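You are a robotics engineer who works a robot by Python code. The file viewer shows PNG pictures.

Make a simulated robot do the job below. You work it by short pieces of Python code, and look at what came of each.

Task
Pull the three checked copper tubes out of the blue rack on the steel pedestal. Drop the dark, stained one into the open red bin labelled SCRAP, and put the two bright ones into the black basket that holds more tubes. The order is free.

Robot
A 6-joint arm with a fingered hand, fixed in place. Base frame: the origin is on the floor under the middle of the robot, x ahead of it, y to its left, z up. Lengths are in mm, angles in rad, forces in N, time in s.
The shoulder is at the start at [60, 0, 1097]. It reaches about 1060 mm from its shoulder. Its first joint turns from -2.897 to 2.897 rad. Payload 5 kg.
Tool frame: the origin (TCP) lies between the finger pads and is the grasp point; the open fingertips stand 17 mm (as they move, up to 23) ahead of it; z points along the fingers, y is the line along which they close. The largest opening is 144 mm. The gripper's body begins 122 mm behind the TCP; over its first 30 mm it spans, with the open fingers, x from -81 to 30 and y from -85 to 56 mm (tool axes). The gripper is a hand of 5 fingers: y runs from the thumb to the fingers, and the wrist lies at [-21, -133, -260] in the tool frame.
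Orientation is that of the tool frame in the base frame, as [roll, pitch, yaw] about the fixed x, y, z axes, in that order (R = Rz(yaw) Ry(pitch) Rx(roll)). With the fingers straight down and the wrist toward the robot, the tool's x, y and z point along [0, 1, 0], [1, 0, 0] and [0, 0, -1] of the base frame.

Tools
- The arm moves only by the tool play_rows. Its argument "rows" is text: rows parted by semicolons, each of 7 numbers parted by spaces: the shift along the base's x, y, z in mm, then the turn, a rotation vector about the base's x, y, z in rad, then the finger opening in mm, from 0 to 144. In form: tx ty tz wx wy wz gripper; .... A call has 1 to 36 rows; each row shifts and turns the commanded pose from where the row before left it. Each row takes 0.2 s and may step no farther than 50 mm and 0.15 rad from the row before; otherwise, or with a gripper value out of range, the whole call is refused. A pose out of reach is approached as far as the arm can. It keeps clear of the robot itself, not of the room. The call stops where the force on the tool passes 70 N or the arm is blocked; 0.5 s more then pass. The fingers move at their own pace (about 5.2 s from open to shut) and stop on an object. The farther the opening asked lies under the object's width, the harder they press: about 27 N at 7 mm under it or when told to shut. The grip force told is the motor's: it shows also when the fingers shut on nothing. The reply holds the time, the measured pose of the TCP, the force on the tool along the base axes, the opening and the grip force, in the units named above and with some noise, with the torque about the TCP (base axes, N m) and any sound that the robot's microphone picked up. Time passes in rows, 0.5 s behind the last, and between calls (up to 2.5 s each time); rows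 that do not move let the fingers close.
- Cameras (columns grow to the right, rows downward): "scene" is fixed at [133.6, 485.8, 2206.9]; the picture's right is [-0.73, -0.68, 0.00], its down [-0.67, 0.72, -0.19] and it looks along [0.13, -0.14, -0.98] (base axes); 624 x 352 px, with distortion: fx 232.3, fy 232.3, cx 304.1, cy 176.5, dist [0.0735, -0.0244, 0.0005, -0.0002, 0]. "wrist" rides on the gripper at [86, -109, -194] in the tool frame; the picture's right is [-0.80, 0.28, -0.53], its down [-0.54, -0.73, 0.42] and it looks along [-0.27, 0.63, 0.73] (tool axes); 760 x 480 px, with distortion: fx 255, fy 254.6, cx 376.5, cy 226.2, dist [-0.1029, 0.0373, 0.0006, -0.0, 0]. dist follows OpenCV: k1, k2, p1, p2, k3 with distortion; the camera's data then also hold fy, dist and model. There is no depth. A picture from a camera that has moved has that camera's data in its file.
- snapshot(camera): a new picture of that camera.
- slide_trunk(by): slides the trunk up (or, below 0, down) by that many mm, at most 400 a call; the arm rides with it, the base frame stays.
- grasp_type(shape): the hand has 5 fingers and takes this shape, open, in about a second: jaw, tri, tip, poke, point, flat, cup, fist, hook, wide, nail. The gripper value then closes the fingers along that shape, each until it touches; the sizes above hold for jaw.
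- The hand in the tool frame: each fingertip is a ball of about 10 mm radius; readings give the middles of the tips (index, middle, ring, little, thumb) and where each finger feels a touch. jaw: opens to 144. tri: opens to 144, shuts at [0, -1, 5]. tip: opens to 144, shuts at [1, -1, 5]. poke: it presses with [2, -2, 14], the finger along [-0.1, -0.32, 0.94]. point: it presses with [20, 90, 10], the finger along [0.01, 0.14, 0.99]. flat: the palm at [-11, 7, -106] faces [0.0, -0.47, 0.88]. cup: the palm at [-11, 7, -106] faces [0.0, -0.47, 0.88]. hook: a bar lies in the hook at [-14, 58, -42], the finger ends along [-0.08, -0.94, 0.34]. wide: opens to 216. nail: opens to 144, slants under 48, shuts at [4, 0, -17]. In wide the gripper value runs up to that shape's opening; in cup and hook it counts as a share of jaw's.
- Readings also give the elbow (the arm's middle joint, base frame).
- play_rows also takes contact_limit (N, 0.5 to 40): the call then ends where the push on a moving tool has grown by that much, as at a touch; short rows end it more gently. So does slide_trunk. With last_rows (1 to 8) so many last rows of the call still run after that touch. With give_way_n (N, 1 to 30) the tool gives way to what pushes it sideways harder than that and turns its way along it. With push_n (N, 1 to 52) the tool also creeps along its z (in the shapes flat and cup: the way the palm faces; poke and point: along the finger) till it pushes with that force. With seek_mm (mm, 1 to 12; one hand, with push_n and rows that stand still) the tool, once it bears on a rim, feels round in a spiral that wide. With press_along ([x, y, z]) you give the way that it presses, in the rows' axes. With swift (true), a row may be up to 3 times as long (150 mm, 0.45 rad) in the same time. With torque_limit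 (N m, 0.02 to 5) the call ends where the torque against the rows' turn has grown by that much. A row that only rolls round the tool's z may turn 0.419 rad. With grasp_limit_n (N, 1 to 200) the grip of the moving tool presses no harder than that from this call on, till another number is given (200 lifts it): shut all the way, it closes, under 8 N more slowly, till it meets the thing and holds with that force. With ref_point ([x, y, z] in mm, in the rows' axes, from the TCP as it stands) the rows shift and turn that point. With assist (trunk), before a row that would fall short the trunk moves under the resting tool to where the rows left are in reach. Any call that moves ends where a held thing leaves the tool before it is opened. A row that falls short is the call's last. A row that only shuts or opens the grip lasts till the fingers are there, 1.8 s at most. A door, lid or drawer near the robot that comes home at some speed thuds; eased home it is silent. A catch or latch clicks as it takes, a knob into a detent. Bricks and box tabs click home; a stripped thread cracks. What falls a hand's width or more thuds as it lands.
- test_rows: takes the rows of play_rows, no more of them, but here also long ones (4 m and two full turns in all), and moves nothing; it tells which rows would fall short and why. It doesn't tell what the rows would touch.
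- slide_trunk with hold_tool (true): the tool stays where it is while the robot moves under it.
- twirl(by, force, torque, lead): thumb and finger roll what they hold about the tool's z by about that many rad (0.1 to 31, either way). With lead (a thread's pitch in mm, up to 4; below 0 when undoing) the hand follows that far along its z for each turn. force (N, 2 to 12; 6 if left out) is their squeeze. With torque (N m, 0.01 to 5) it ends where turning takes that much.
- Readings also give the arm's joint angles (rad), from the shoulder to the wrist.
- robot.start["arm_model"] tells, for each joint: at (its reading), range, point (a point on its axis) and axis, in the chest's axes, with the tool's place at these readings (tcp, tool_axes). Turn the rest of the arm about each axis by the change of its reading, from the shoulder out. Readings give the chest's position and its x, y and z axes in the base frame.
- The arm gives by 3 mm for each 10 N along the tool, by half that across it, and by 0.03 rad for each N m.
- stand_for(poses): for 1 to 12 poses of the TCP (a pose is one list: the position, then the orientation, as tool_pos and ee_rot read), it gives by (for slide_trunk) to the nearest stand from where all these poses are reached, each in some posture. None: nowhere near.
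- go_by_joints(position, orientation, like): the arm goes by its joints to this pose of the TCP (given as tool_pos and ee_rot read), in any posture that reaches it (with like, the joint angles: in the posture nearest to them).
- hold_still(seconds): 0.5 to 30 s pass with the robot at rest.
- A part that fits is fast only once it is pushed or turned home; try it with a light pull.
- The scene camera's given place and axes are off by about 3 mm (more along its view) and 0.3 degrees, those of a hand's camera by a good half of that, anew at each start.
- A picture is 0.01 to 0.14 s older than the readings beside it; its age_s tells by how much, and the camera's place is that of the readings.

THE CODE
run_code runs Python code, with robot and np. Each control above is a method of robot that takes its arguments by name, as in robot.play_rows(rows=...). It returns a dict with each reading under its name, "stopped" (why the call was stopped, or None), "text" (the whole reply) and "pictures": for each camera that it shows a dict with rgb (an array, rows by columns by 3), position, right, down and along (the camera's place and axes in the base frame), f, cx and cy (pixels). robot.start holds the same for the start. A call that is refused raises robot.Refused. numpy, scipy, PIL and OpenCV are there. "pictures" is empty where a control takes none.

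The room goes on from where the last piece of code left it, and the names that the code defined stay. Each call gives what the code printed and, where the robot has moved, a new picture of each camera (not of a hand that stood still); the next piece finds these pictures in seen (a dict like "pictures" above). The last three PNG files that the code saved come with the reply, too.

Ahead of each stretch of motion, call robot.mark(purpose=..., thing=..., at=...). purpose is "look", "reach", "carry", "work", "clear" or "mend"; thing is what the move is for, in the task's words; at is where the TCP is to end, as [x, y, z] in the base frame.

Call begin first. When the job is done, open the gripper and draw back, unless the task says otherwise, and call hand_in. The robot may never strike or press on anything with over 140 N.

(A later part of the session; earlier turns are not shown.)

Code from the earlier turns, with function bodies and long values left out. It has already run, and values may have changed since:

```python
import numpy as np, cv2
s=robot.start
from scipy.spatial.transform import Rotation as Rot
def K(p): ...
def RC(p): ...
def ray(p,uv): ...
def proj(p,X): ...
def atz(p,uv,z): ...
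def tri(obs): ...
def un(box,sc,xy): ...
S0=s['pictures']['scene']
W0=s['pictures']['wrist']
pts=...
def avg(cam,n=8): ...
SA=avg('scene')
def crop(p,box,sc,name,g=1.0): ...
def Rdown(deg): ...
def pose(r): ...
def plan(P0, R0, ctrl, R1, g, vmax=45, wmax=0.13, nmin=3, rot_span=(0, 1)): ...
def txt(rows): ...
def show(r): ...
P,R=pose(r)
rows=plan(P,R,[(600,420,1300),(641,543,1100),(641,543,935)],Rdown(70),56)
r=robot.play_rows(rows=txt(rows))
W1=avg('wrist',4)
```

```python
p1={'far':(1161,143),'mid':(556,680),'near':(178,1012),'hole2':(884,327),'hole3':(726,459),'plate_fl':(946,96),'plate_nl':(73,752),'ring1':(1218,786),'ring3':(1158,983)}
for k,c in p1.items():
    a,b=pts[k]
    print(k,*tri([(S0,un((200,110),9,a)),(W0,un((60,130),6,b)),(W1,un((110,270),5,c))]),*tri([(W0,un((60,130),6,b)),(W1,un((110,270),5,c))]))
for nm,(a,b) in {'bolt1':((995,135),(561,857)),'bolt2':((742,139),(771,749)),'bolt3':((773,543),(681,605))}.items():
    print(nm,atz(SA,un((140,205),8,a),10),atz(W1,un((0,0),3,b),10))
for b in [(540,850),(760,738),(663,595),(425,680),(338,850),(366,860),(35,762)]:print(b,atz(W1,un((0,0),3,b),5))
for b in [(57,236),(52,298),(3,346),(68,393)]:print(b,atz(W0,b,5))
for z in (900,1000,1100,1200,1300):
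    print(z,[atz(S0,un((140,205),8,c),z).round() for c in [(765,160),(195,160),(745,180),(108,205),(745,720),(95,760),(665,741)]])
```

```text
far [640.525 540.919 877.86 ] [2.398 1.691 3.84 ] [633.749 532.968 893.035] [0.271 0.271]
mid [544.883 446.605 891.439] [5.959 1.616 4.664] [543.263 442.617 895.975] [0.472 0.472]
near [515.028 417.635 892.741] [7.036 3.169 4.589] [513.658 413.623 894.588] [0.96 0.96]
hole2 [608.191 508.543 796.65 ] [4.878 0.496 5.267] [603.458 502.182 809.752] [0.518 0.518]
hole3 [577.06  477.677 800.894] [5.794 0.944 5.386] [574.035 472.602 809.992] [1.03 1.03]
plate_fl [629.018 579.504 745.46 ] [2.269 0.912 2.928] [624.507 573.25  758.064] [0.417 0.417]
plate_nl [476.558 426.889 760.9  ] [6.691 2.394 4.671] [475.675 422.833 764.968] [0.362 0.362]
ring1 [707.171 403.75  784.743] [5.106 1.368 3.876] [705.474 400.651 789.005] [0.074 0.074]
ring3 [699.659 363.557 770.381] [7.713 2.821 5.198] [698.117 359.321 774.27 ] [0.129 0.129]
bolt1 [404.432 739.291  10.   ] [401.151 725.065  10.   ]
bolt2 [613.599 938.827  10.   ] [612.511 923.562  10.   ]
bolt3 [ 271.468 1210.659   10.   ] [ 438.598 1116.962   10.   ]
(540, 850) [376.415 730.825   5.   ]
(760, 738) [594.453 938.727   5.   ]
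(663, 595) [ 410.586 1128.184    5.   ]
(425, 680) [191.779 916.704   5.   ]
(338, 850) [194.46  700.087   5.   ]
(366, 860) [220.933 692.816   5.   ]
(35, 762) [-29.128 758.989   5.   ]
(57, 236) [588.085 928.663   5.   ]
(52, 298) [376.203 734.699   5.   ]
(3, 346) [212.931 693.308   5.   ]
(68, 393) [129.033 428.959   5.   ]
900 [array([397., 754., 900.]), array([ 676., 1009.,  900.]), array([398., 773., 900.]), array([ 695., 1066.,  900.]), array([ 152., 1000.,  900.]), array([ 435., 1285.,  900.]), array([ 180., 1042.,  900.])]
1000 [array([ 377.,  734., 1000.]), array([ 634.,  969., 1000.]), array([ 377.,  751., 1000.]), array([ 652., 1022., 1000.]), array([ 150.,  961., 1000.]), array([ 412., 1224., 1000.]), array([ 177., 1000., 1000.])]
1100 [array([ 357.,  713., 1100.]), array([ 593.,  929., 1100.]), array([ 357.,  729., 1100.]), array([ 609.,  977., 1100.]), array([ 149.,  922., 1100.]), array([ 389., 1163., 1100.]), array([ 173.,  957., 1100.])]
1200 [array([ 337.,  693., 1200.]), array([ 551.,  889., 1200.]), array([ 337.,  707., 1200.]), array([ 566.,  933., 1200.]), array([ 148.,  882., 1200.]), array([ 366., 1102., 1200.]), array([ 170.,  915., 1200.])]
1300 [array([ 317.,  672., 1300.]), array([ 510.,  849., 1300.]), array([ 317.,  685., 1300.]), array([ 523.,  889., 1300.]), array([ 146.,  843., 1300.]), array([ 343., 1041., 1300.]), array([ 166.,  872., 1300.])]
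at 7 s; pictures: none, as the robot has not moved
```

```python
from scipy.optimize import least_squares
views={'S':S0,'W0':W0,'W1':W1}
obs={}
for k,(a,b) in pts.items():
    if k.startswith('ring'):continue
    obs[k]={'S':un((200,110),9,a),'W0':un((60,130),6,b)}
for k,c in p1.items():
    obs.setdefault(k,{'W0':un((60,130),6,pts[k][1])})['W1']=un((110,270),5,c)
obs['ring2']={'W0':un((60,130),6,pts['ring2'][1]),'W1':(377,435.5)}
obs['ped_fl']['W1']=un((200,130),4,(455,461))
obs['bolt1']={'S':un((140,205),8,(995,135)),'W1':un((0,0),3,(561,857))}
obs['bolt2']={'S':un((140,205),8,(742,139)),'W1':un((0,0),3,(771,749))}
def corr(p,e):
    q=dict(p);M=RC(p);U,_,Vt=np.linalg.svd(M);M=U@Vt;q['position']=np.array(p['position'])+M@e[:3];M=M@Rot.from_rotvec(e[3:6]).as_matrix()
    q['right'],q['down'],q['along']=M.T;return q
def BA():
    global eS,eW,X
    ks=list(obs);x0=np.r_[np.zeros(12),np.concatenate([tri([(views[v],uv) for v,uv in obs[k].items()])[0] for k in ks])]
    def f(x):
        V={v:corr(p,x[:6] if v[0]=='S' else x[6:12]) for v,p in views.items()}
        res=[x[:6]/[3,3,5,.005,.005,.005],x[6:12]/[1.7,1.7,2.5,.003,.003,.003]]
        for i,k in enumerate(ks):
            for v,uv in obs[k].items():res.append((proj(V[v],x[12+3*i:15+3*i])[0]-uv)/(0.35 if v in('S','W0') else 0.6))
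        return np.concatenate(res)
    o=least_squares(f,x0,x_scale=np.r_[[1,1,1,.001,.001,.001]*2,np.ones(len(x0)-12)],loss='soft_l1')
    eS,eW=o.x[:6],o.x[6:12];sd=np.sqrt(np.diag(np.linalg.inv(o.jac.T@o.jac)))
    X={k:o.x[12+3*i:15+3*i] for i,k in enumerate(ks)}
    print(eS,eW,o.cost)
    for i,k in enumerate(ks):print(k,X[k].round(1),sd[12+3*i:15+3*i].round(1))
BA()
Wc=corr(W1,eW)
for nm,c in {'far':[(1127,143),(1195,143),(1161,106),(1161,180)],'mid':[(492,690),(620,668),(570,614),(542,746)]}.items():
    q=[atz(Wc,un((110,270),5,a),X[nm][2]) for a in c];print(nm,np.linalg.norm(q[0]-q[1]),np.linalg.norm(q[2]-q[3]))
print([atz(Wc,un((110,270),5,a),X['hole3'][2]).round(1) for a in [(663,458),(737,394),(789,461),(714,527)]])
```

```text
[ 1.278 -0.973 -0.571  0.003  0.006  0.   ] [-0.005  0.421 -0.17   0.    -0.002  0.   ] 4.85011221478428
far [630.6 531.3 898.2] [2.2 1.9 4.1]
mid [542.1 442.7 898.6] [1.5 1.2 3.3]
near [512.6 413.9 896.5] [1.3 1.2 3.1]
ped_nl [412.6 424.8 755. ] [1.5 2.5 6.9]
ped_nr [637.  201.  757.2] [3.6 1.8 9.1]
ped_fl [637.1 648.6 757.9] [2.6 3.4 6.5]
hole2 [601.3 501.4 814.3] [1.9 1.6 4.3]
hole3 [572.3 472.3 813.3] [1.7 1.4 4.1]
bin_fl [733.9 512.3 888.4] [3.2 2.9 5.7]
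bin_fr [840.1 411.8 885.9] [4.1 2.6 6.2]
bin_nr [671.9 248.9 892.4] [3.6 2.  7.2]
bin_nl [575.  353.1 879.4] [2.9 2.8 7.8]
plate_nl [474.8 423.  767.4] [1.3 1.1 3.5]
plate_fl [620.8 570.  767.1] [2.2 2.3 5.5]
plate_nr [523.1 375.2 767.2] [2.1 2.2 6.9]
ring1 [703.  401.1 792.2] [2.2 1.6 3.6]
ring3 [695.9 360.1 777.2] [2.1 1.6 3.5]
ring2 [742.2 386.7 784.7] [2.4 1.7 3.5]
bolt1 [399.7 723.   17.2] [ 2.6  4.  18.5]
bolt2 [609.8 922.7  10.7] [ 3.6  7.1 21. ]
far 14.926850290966206 14.77311163967082
mid 15.695834083804264 15.550832601630924
[array([559.4, 472.1, 813.3]), array([571.8, 485.3, 813.3]), array([585. , 472.5, 813.3]), array([572. , 459.5, 813.3])]
at 7 s; pictures: none, as the robot has not moved
```

```python
Pc=np.array([641,543,935.]);Rc=Rdown(70)
def go(ctrl,R1,g,pre=[],post=[],test=False,pk={},**kw):
    global Pc,Rc,r
    P0=Pc+sum((np.array(x[:3]) for x in pre),np.zeros(3))
    rows=list(pre)+plan(P0,Rc,ctrl,R1,g,**pk)+list(post)
    if test:
        print(len(rows),robot.test_rows(rows=txt(rows))['text']);return
    r=robot.play_rows(rows=txt(rows),**kw);show(r)
    if r['stopped']: Pc,Rc=pose(r)
    else: Pc=Pc+np.sum(np.array(rows)[:,:3],0);Rc=R1
go([(630,529,920),(630,529,876)],Rdown(70),40,pk=dict(vmax=16))
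W2=avg('wrist',4)
crop(W2,(260,200,440,360),6,'a.png',0.7)
print(proj(corr(W2,eW),[X['far'],X['hole2'],X['hole3']]))
```

```text
t: 8.1
tool_pos: [630.8, 526.7, 876.6]
ee_rot: [-3.138, -0.003, 2.793]
force: [-0.3, -0.3, -0.1]
moment: [0.04, -0.01, 0.02]
finger_gap: 39.0
finger_force: 0.1
shape: tri
fingertips: [[12.0, 29.5, 6.3], [-13.1, 29.8, 5.1], [-33.8, -10.4, -77.9], [-51.8, -11.9, -88.0], [-0.2, -30.7, 4.4]]
joint angles: [-0.627, 0.855, 0.0, 1.211, 0.442, 0.716, -1.213]
elbow: [297.7, 169.9, 1296.6]
joints allow a turn about the tool's z of: [0.349, -0.698]
trunk travel left (down, up): [-506.0, 84.0]
chest position: [0.4, 2.4, 1097.0]
chest axes: [[1.0, 0.0, -0.0013], [0.0, 1.0, -0.0018], [0.0013, 0.0018, 1.0]]
[[384.705 269.886]
 [315.172 316.624]
 [281.735 345.6  ]]
at 8 s; pictures: scene, wrist, a.png
```

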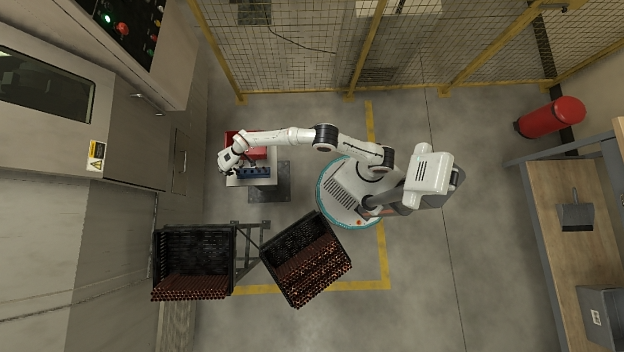

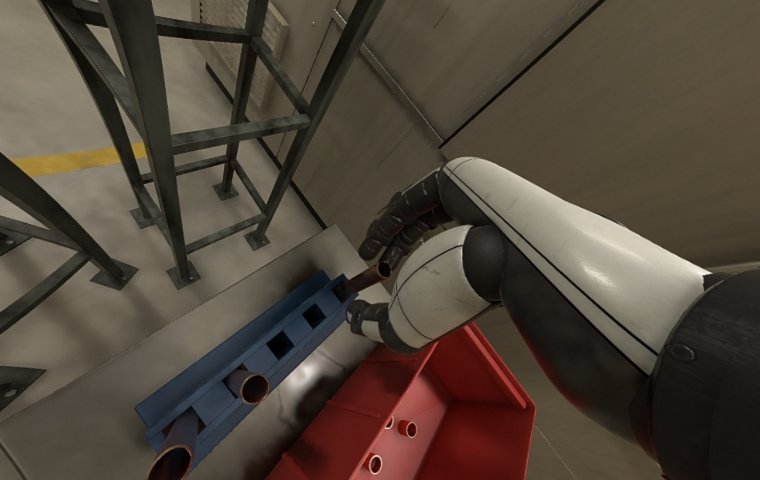

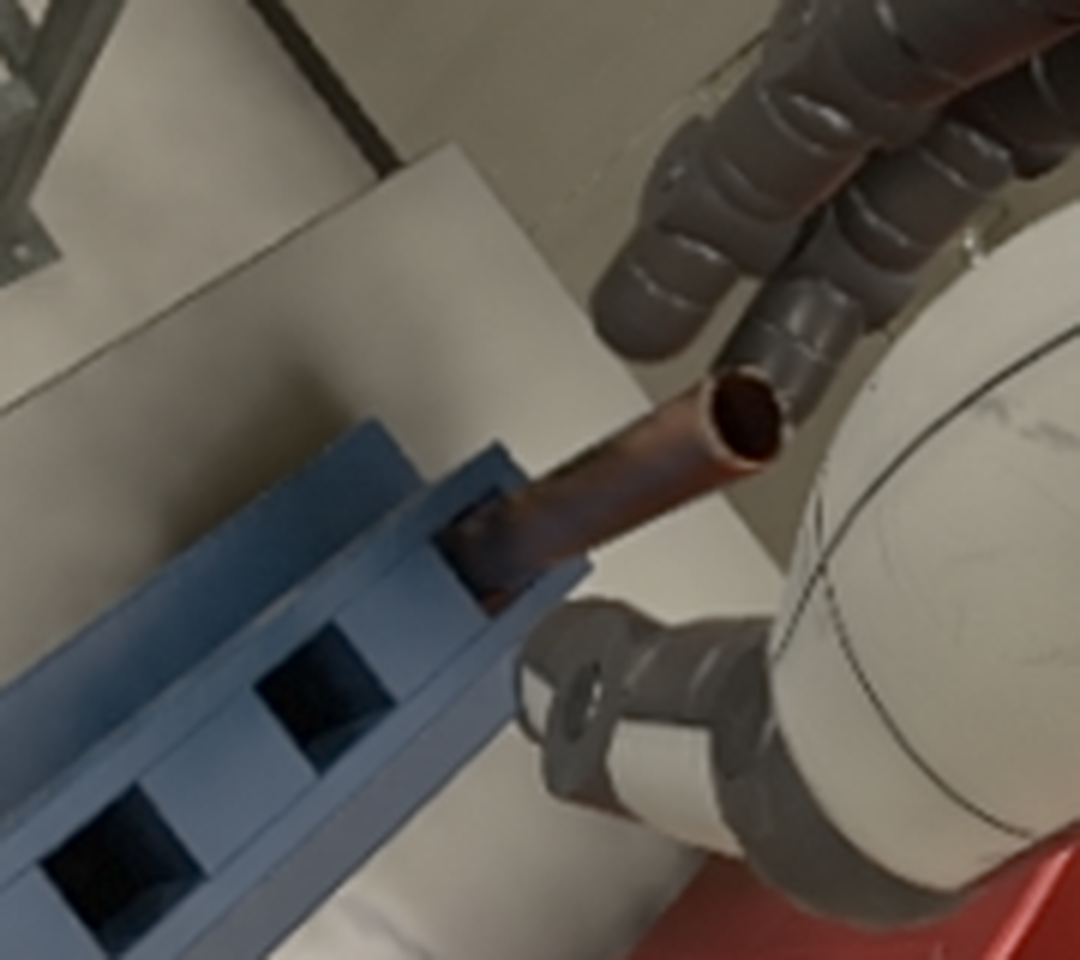

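```python
r=robot.play_rows(rows='-0.8 2 0 0 0 0 30; 0 0 0 0 0 0 0; 0 0 0 0 0 0 0',grasp_limit_n=15);show(r);Pc=Pc+[-.8,2,0]
W3=avg('wrist',3)
crop(W3,(260,200,440,360),6,'a.png',0.7)
```

```text
t: 10.6
tool_pos: [631.3, 528.8, 876.5]
ee_rot: [-3.138, -0.003, 2.793]
force: [0.5, 0.5, -0.3]
mean force: [0.08, 0.22, -0.07]
moment: [0.03, -0.01, 0.0]
finger_gap: 6.3
finger_force: 12.9
shape: tri
fingertips: [[11.4, 9.7, 6.2], [-13.3, 14.4, 4.9], [-35.2, -8.5, -88.4], [-52.0, -8.9, -96.8], [-0.6, -14.2, 4.0]]
touch: [[4.3, 5.8, 5.9], [-8.1, 8.1, 4.6], -, -, [-1.3, -5.2, 2.9]]
joint angles: [-0.63, 0.855, 0.0, 1.21, 0.442, 0.714, -1.21]
elbow: [298.9, 172.3, 1298.0]
joints allow a turn about the tool's z of: [0.349, -0.698]
trunk travel left (down, up): [-506.0, 84.0]
chest position: [0.4, 2.4, 1096.9]
chest axes: [[1.0, 0.0, -0.0014], [0.0, 1.0, -0.0019], [0.0014, 0.0019, 1.0]]
at 11 s; pictures: scene, wrist, a.png
```

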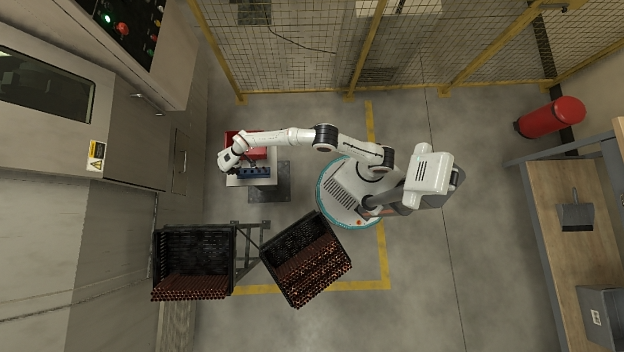

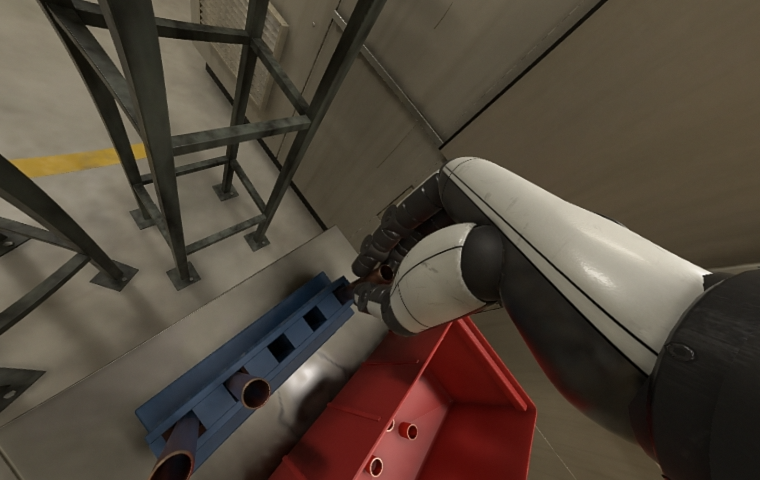

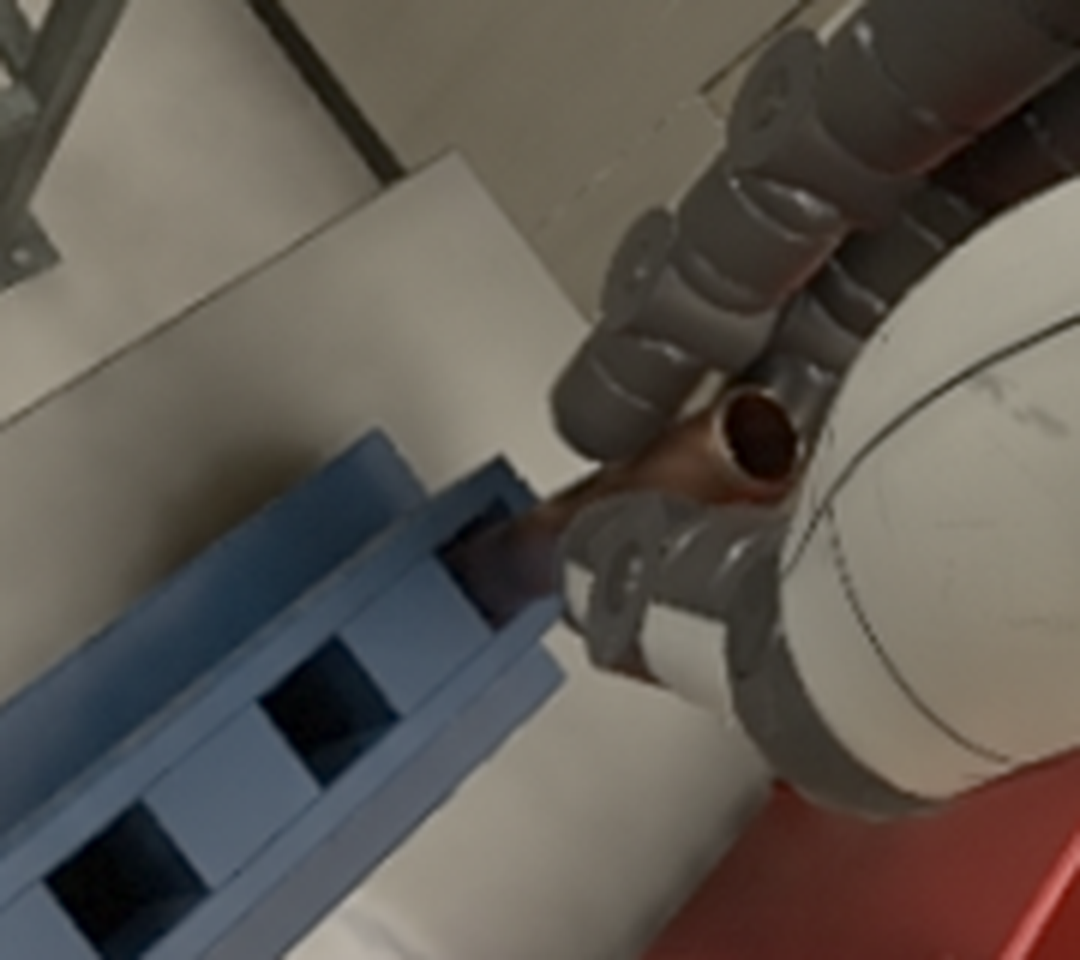

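```python
robot.mark(purpose='work',thing='dark, stained copper tube',at=[630,531,1026])
rows=[[0,0,d,0,0,0,0] for d in (4,9,13,16,20,26,28,22,12)]
r=robot.play_rows(rows=txt(rows));show(r);Pc=Pc+[0,0,150]
W4=avg('wrist',4)
crop(W4,(170,220,430,440),5,'a.png',0.7)
```

```text
t: 12.8
tool_pos: [628.9, 529.6, 1027.4]
ee_rot: [-3.138, -0.001, 2.793]
force: [0.0, -0.2, -1.3]
moment: [0.0, 0.02, 0.01]
finger_gap: 5.6
finger_force: 15.1
shape: tri
fingertips: [[11.6, 10.0, 5.5], [-13.3, 14.4, 4.9], [-36.2, -4.8, -93.1], [-53.4, -7.8, -101.1], [-0.6, -14.2, 4.0]]
touch: [[4.9, 5.7, 4.7], [-7.7, 8.6, 4.8], -, -, [-1.8, -4.5, 3.8]]
joint angles: [-0.63, 0.721, 0.0, 1.059, 0.194, 1.004, -1.073]
elbow: [273.7, 156.6, 1335.9]
joints allow a turn about the tool's z of: [1.745, -0.524]
trunk travel left (down, up): [-506.0, 84.0]
chest position: [0.3, 2.3, 1096.9]
chest axes: [[1.0, 0.0, -0.0013], [0.0, 1.0, -0.0018], [0.0013, 0.0018, 1.0]]
at 13 s; pictures: scene, wrist, a.png
```

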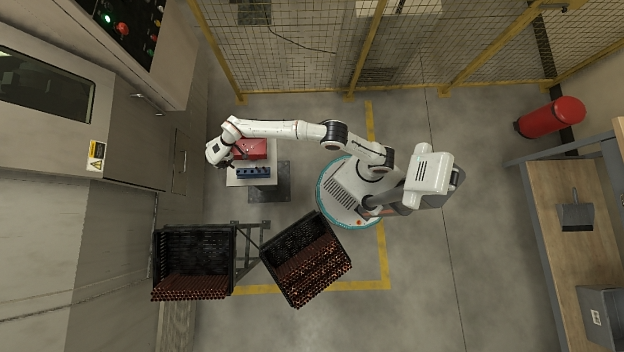

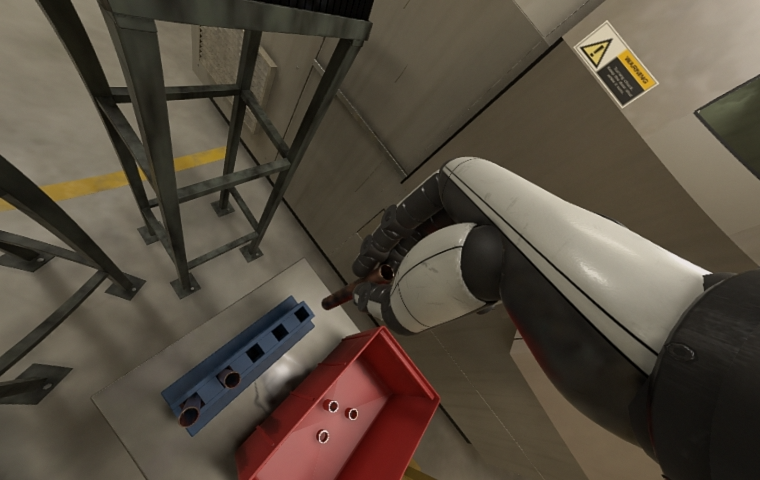

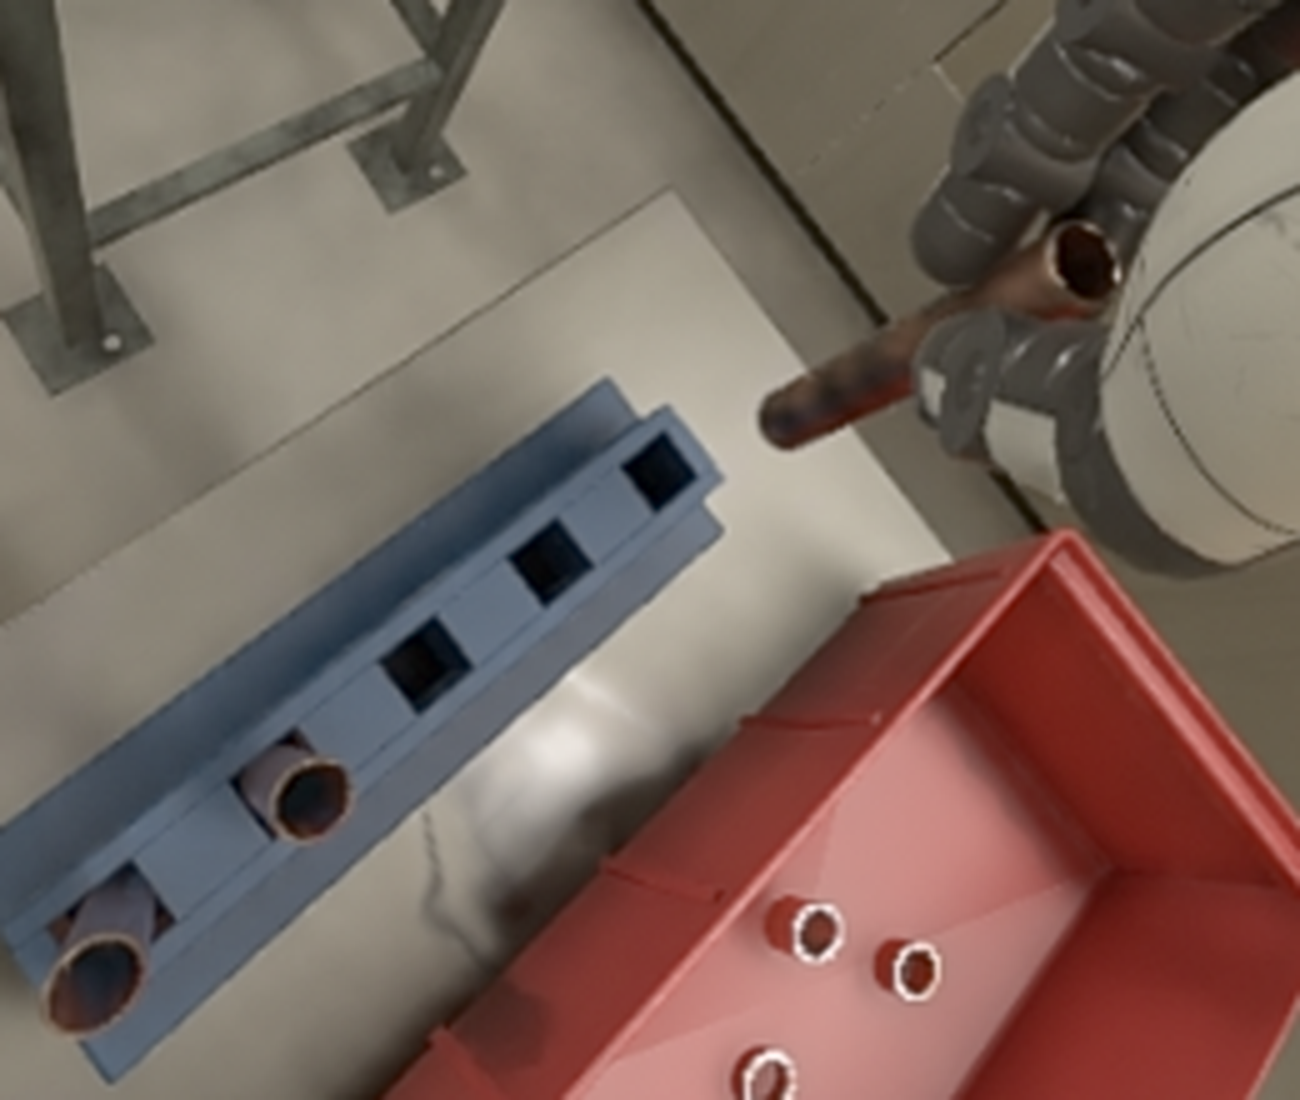

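```python
views['W4']=W4;views['W2']=W2
for k,c in {'mid':(310,796),'near':(95,983),'hole2':(550,562),'hole3':(426,665),'plate_fl':(609,375),'ped_fl':(671,184),'bin_fl':(1066,534),'ring1':(817,932),'ring2':(917,970),'plate_nr':(111,1083),'bolt1':(112,342),'bolt2':(436,171)}.items():obs[k]['W4']=un((170,220),5,c)
obs['bin_fr']['W4']=(439,400.5)
for k,c in {'far':(746,418),'hole2':(325,697),'ped_fl':(453,141),'plate_fl':(375,418)}.items():obs[k]['W2']=un((260,200),6,c)
BA()
U=np.array([1,1,0])/2**.5;V=np.array([1,-1,0])/2**.5;Z=np.array([0,0,1.])
for k in X:
    if k[:3] in('bin','rin'):print(k,round(X[k]@U),round(X[k]@V),round(X[k][2]))
Pm,Rm=pose(r);Wc=corr(W4,eW)
print('obs',un((170,220),5,(785,420)),un((170,220),5,(1085,262)))
for L in (-22,90,100,110,120):print(L,proj(Wc,Pm+Rm.apply([-2,2.5,L])))
Rb=Rot.from_rotvec(V*np.radians(25))*Rdown(55);print(Rb.as_matrix())
Pb=U*783+V*194+Z*890
go([U*790+V*194+Z*1045,U*783+V*194+Z*1030,Pb],Rb,0,test=True,pk=dict(vmax=28))
```

```text
[ 2.227 -1.248 -0.539  0.003  0.006  0.003] [-0.281  1.097 -1.472  0.001 -0.    -0.001] 21.94335615378144
far [630.5 530.7 897.8] [1.8 1.8 3.4]
mid [541.6 441.6 898.6] [1.3 1.2 3.3]
near [512.3 412.6 896.3] [1.2 1.1 3.1]
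ped_nl [412.2 424.1 753.5] [1.3 2.5 6.8]
ped_nr [636.7 199.8 756.8] [3.4 1.8 8.9]
ped_fl [637.5 649.1 756. ] [2.2 3.  5.6]
hole2 [600.9 500.8 813. ] [1.7 1.5 4. ]
hole3 [571.9 471.1 813.3] [1.5 1.3 3.9]
bin_fl [732.6 510.6 889.2] [2.3 2.  4.1]
bin_fr [835.2 407.7 889.4] [2.8 2.1 4.8]
bin_nr [671.  247.7 893.3] [3.3 1.9 6.8]
bin_nl [574.5 352.1 879.5] [2.8 2.9 8. ]
plate_nl [474.6 421.9 766.6] [1.2 1.1 3.5]
plate_fl [621.1 569.9 765.5] [1.9 2.  4.7]
plate_nr [522.2 373.9 767.6] [1.3 1.2 3.8]
ring1 [702.5 399.8 792.8] [1.9 1.6 3.6]
ring3 [695.9 358.9 777.8] [1.9 1.6 3.6]
ring2 [741.8 385.6 785. ] [2.1 1.7 3.7]
bolt1 [400.2 723.4  13.3] [ 2.4  3.9 18.1]
bolt2 [611.2 922.7  11.3] [ 3.2  7.  20. ]
bin_fl 879 157 889
bin_fr 879 302 889
bin_nr 650 299 893
bin_nl 655 157 879
ring1 779 214 793
ring3 746 238 778
ring2 797 252 785
obs (326.6, 303.6) (386.6, 272.0)
-22 [[387.236 269.464]]
90 [[334.466 297.092]]
100 [[331.154 298.809]]
110 [[328.001 300.442]]
120 [[324.997 301.997]]
[[-0.808  0.508  0.299]
 [ 0.585  0.754  0.299]
 [-0.073  0.416 -0.906]]
12 every row is in reach
fingertips at the last pose, as now bent (base frame): [[688.0, 431.0, 889.0], [710.0, 420.0, 893.0], [690.0, 362.0, 975.0], [700.0, 348.0, 982.0], [685.0, 406.0, 881.0]]
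at 13 s; pictures: scene, wrist
```

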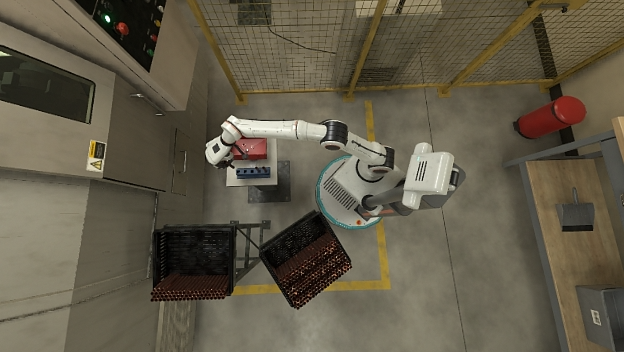

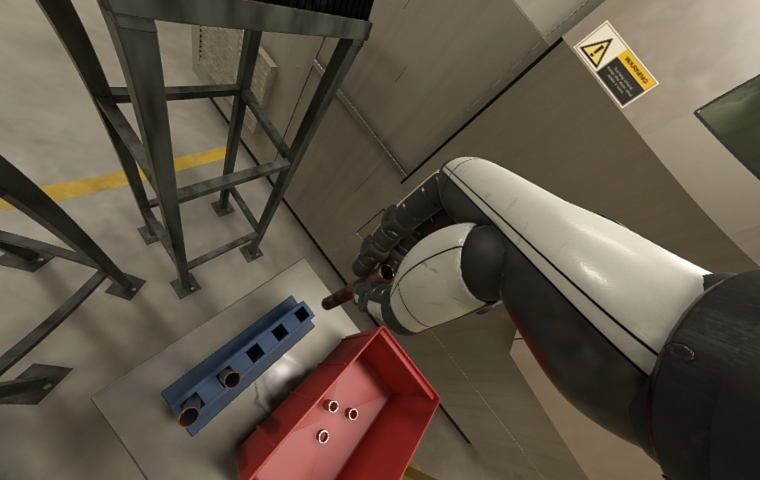

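```python
robot.mark(purpose='carry',thing='dark, stained copper tube',at=list(Pb.round()))
go([U*790+V*194+Z*1045,U*783+V*194+Z*1030,Pb],Rb,0,pk=dict(vmax=28))
if not r['stopped'] and np.linalg.norm(r['force'])<3:
    robot.mark(purpose='clear',thing='dark, stained copper tube',at=list(Pb.round()))
    r=robot.play_rows(rows='0 0 0 0 0 0 36');show(r)
W5=avg('wrist',3)
crop(W5,(150,180,490,480),4,'a.png',0.7)
```

```text
t: 15.6
tool_pos: [691.4, 414.4, 889.5]
ee_rot: [2.714, 0.071, 2.512]
force: [0.1, 1.1, -0.3]
moment: [-0.03, -0.01, -0.01]
finger_gap: 7.2
finger_force: 15.3
shape: tri
fingertips: [[11.6, 9.2, 5.9], [-13.3, 14.4, 4.9], [-36.2, -4.8, -93.1], [-53.4, -7.8, -101.1], [-1.0, -12.7, 2.4]]
touch: [[4.8, 5.9, 5.0], [-7.9, 8.3, 5.1], -, -, [-1.8, -5.4, 4.2]]
joint angles: [-0.417, 0.654, 0.0, 1.758, 1.99, 0.595, -2.684]
elbow: [285.0, 100.9, 1355.3]
joints allow a turn about the tool's z of: [0.349, -1.571]
trunk travel left (down, up): [-506.0, 84.0]
chest position: [1.2, 1.7, 1095.7]
chest axes: [[1.0, 0.0, -0.0014], [0.0, 1.0, -0.0013], [0.0014, 0.0013, 1.0]]
t: 17.3
tool_pos: [691.4, 414.6, 890.3]
ee_rot: [2.712, 0.068, 2.516]
force: [-0.2, 0.2, 0.2]
mean force: [0.07, 0.05, -0.3]
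moment: [-0.02, -0.04, -0.02]
finger_gap: 35.4
finger_force: 0.0
shape: tri
fingertips: [[13.1, 27.5, 5.9], [-12.0, 27.6, 5.1], [-35.2, -11.0, -80.1], [-52.5, -12.2, -88.0], [-0.4, -29.4, 4.3]]
joint angles: [-0.417, 0.654, 0.0, 1.758, 1.99, 0.593, -2.683]
elbow: [285.0, 100.9, 1355.3]
joints allow a turn about the tool's z of: [0.349, -1.571]
trunk travel left (down, up): [-506.0, 84.0]
chest position: [1.1, 1.7, 1095.7]
chest axes: [[1.0, 0.0, -0.0013], [0.0, 1.0, -0.0013], [0.0013, 0.0013, 1.0]]
at 17 s; pictures: scene, wrist, a.png
```

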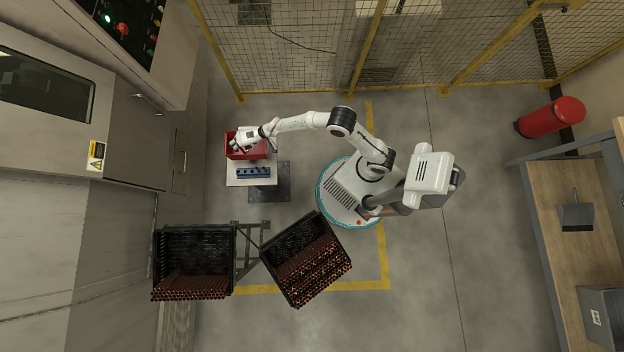

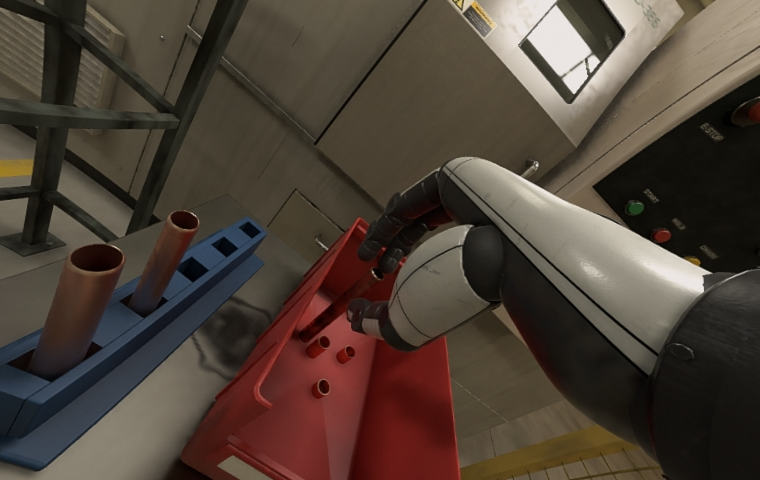

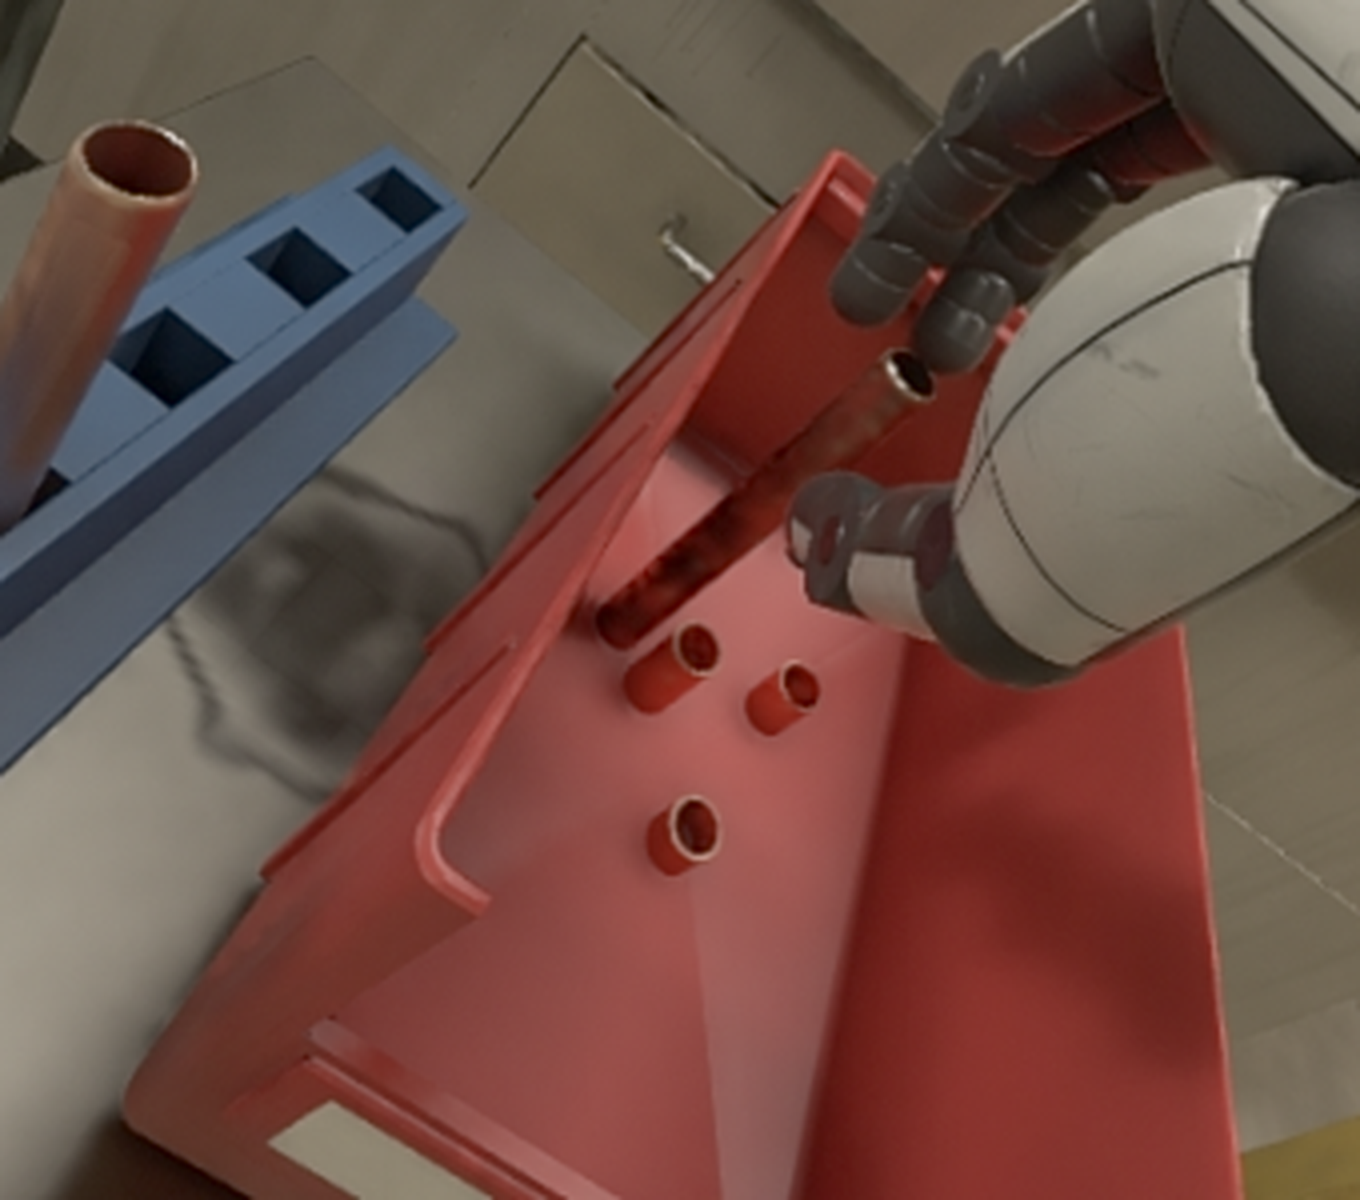

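```python
W5=avg('wrist',3);views['W5']=W5
for k,c in {'mid':(137,162),'hole2':(298,267),'ring1':(696,649),'ring2':(799,685),'ring3':(695,828),'ped_fl':(311,56)}.items():obs[k]['W5']=un((150,180),4,c)
obs['near']['W5']=(96.8,258.5)
BA()
crop(W5,(0,170,420,480),3,'a.png',0.7)
Rg=Rdown(108);Pg=np.r_[X['mid'][:2],877]-Rg.apply([-1,2.5,0]);print(Pg)
ctrl=[Pc+[0,0,110],Pg+[0,0,150],Pg+[0,0,100],Pg]
go(ctrl,Rg,40,test=True,pk=dict(vmax=28,rot_span=(0.12,0.8)))
rr=np.array(plan(Pc,Rc,ctrl,Rg,40,vmax=28,rot_span=(0.12,0.8)));print(np.c_[Pc+np.cumsum(rr[:,:3],0),np.linalg.norm(rr[:,3:6],axis=1)])
```

```text
[ 1.299 -1.085 -0.354  0.003  0.005  0.001] [-0.118  1.167  1.897  0.002 -0.003 -0.001] 25.700411245328112
far [632.1 532.7 894.5] [1.5 1.6 2.1]
mid [543.2 443.1 894.1] [1.  1.  1.1]
near [513.6 413.9 892.7] [1. 1. 1.]
ped_nl [413.2 425.3 749.7] [1.2 2.4 6.1]
ped_nr [638.4 200.9 753.2] [3.2 1.8 8.4]
ped_fl [636.8 649.  757.1] [1.5 2.  2.5]
hole2 [602.5 503.  807.7] [1.2 1.2 1.5]
hole3 [573.3 472.8 809.3] [1.2 1.1 2.6]
bin_fl [734.4 512.8 885.1] [2.  1.7 2.7]
bin_fr [837.6 409.8 885.2] [2.5 1.9 3.8]
bin_nr [673.  248.9 889.4] [3.1 1.9 6.2]
bin_nl [576.1 353.3 875.6] [2.6 2.9 7.6]
plate_nl [475.6 423.2 762.9] [1.  1.  2.3]
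plate_fl [622.3 572.  761.8] [1.7 1.7 3.8]
plate_nr [523.5 375.2 763.6] [1.2 1.  2.7]
ring1 [704.3 401.6 787.9] [1.6 1.3 1.5]
ring3 [697.7 360.5 773.7] [1.6 1.3 1.6]
ring2 [743.4 387.6 780.9] [1.7 1.4 1.7]
bolt1 [399.6 724.5  12.3] [ 2.4  3.8 17.3]
bolt2 [610.  924.3   9.5] [ 2.9  6.7 19. ]
[543.021 440.375 877.   ]
15 every row is in reach
fingertips at the last pose, as now bent (base frame): [[522.0, 462.0, 872.0], [546.0, 470.0, 873.0], [580.0, 440.0, 957.0], [597.0, 444.0, 965.0], [552.0, 412.0, 873.0]]
[[690.75  416.501 894.474   0.   ]
 [689.462 416.709 907.024   0.   ]
 [684.495 417.512 925.576   0.005]
 [673.665 419.262 946.362   0.119]
 [657.235 421.917 965.06    0.127]
 [636.886 425.206 979.374   0.127]
 [613.741 428.946 988.283   0.127]
 [589.09  432.93  989.795   0.127]
 [566.41  436.596 980.346   0.127]
 [551.927 438.936 960.238   0.127]
 [545.592 439.96  936.058   0.127]
 [543.514 440.296 912.694   0.001]
 [543.067 440.368 893.615   0.   ]
 [543.022 440.375 881.217   0.   ]
 [543.021 440.375 877.      0.   ]]
at 17 s; pictures: scene, wrist, a.png
```

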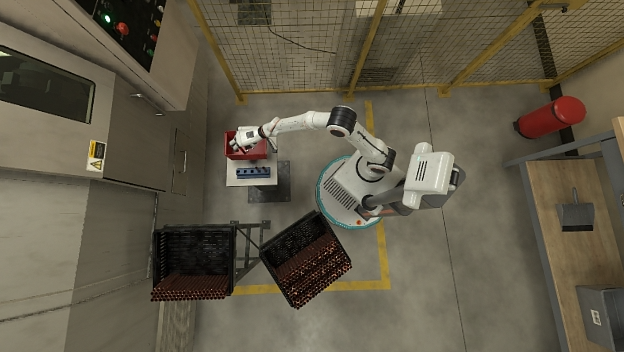

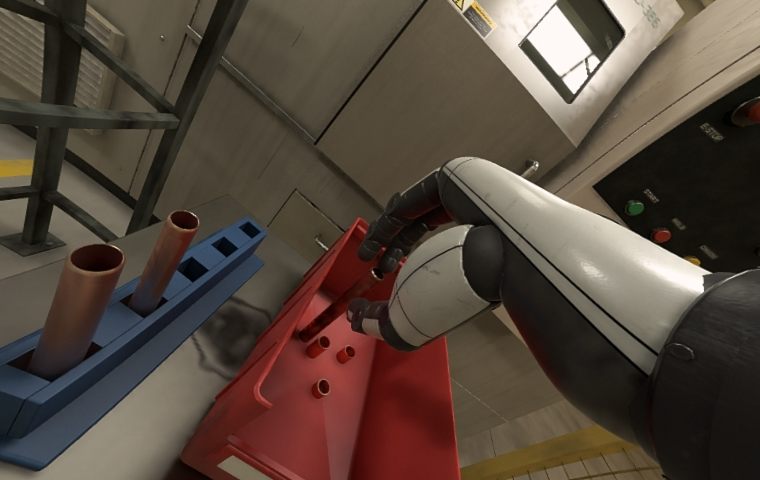

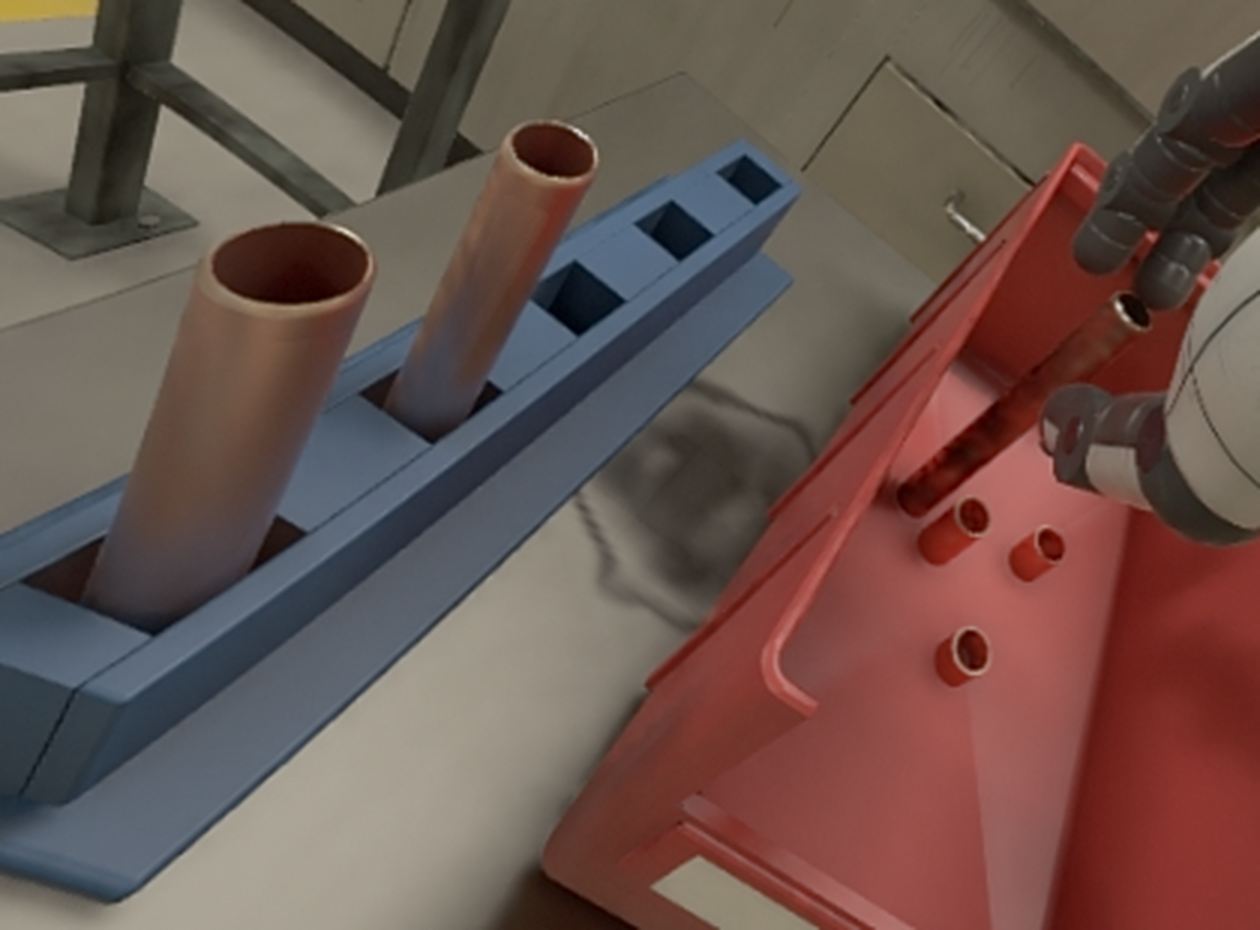

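```python
Wc=corr(W5,eW);print('dark bottom',atz(Wc,un((150,180),4,(622,622)),758),'top',atz(Wc,un((150,180),4,(909,375)),888))
Pg=np.array([542.5,440.5,874])
robot.mark(purpose='reach',thing='first bright copper tube',at=list(Pg))
go([Pc+[0,0,110],Pg+[0,0,150],Pg+[0,0,105],Pg],Rg,40,pk=dict(vmax=26,wmax=0.115,rot_span=(0.12,0.8)))
W6=avg('wrist',3);S6=avg('scene',3)
crop(W6,(240,200,460,400),5,'a.png',0.7)
print((proj(corr(W6,eW),[X['mid'],X['near']])-[240,200]+.5)*5)
```

```text
dark bottom [705.869 423.503 758.   ] top [707.139 424.228 888.   ]
t: 21.0
tool_pos: [542.5, 439.3, 875.9]
ee_rot: [3.138, -0.006, -2.83]
force: [-0.8, -0.5, 0.4]
moment: [-0.02, 0.03, 0.02]
finger_gap: 38.9
finger_force: 0.1
shape: tri
fingertips: [[12.7, 30.6, 6.7], [-11.6, 30.4, 4.7], [-35.0, -10.1, -78.9], [-50.8, -11.5, -87.8], [0.4, -30.7, 3.9]]
joint angles: [-0.527, 0.74, 0.0, 1.422, 0.468, 1.164, -2.122]
elbow: [290.3, 136.7, 1335.8]
joints allow a turn about the tool's z of: [0.873, -0.873]
trunk travel left (down, up): [-506.0, 84.0]
chest position: [1.1, 2.0, 1095.7]
chest axes: [[1.0, 0.0, -0.0013], [0.0, 1.0, -0.0016], [0.0013, 0.0016, 1.0]]
[[739.886 365.956]
 [518.318 351.404]]
at 21 s; pictures: scene, wrist, a.png
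```

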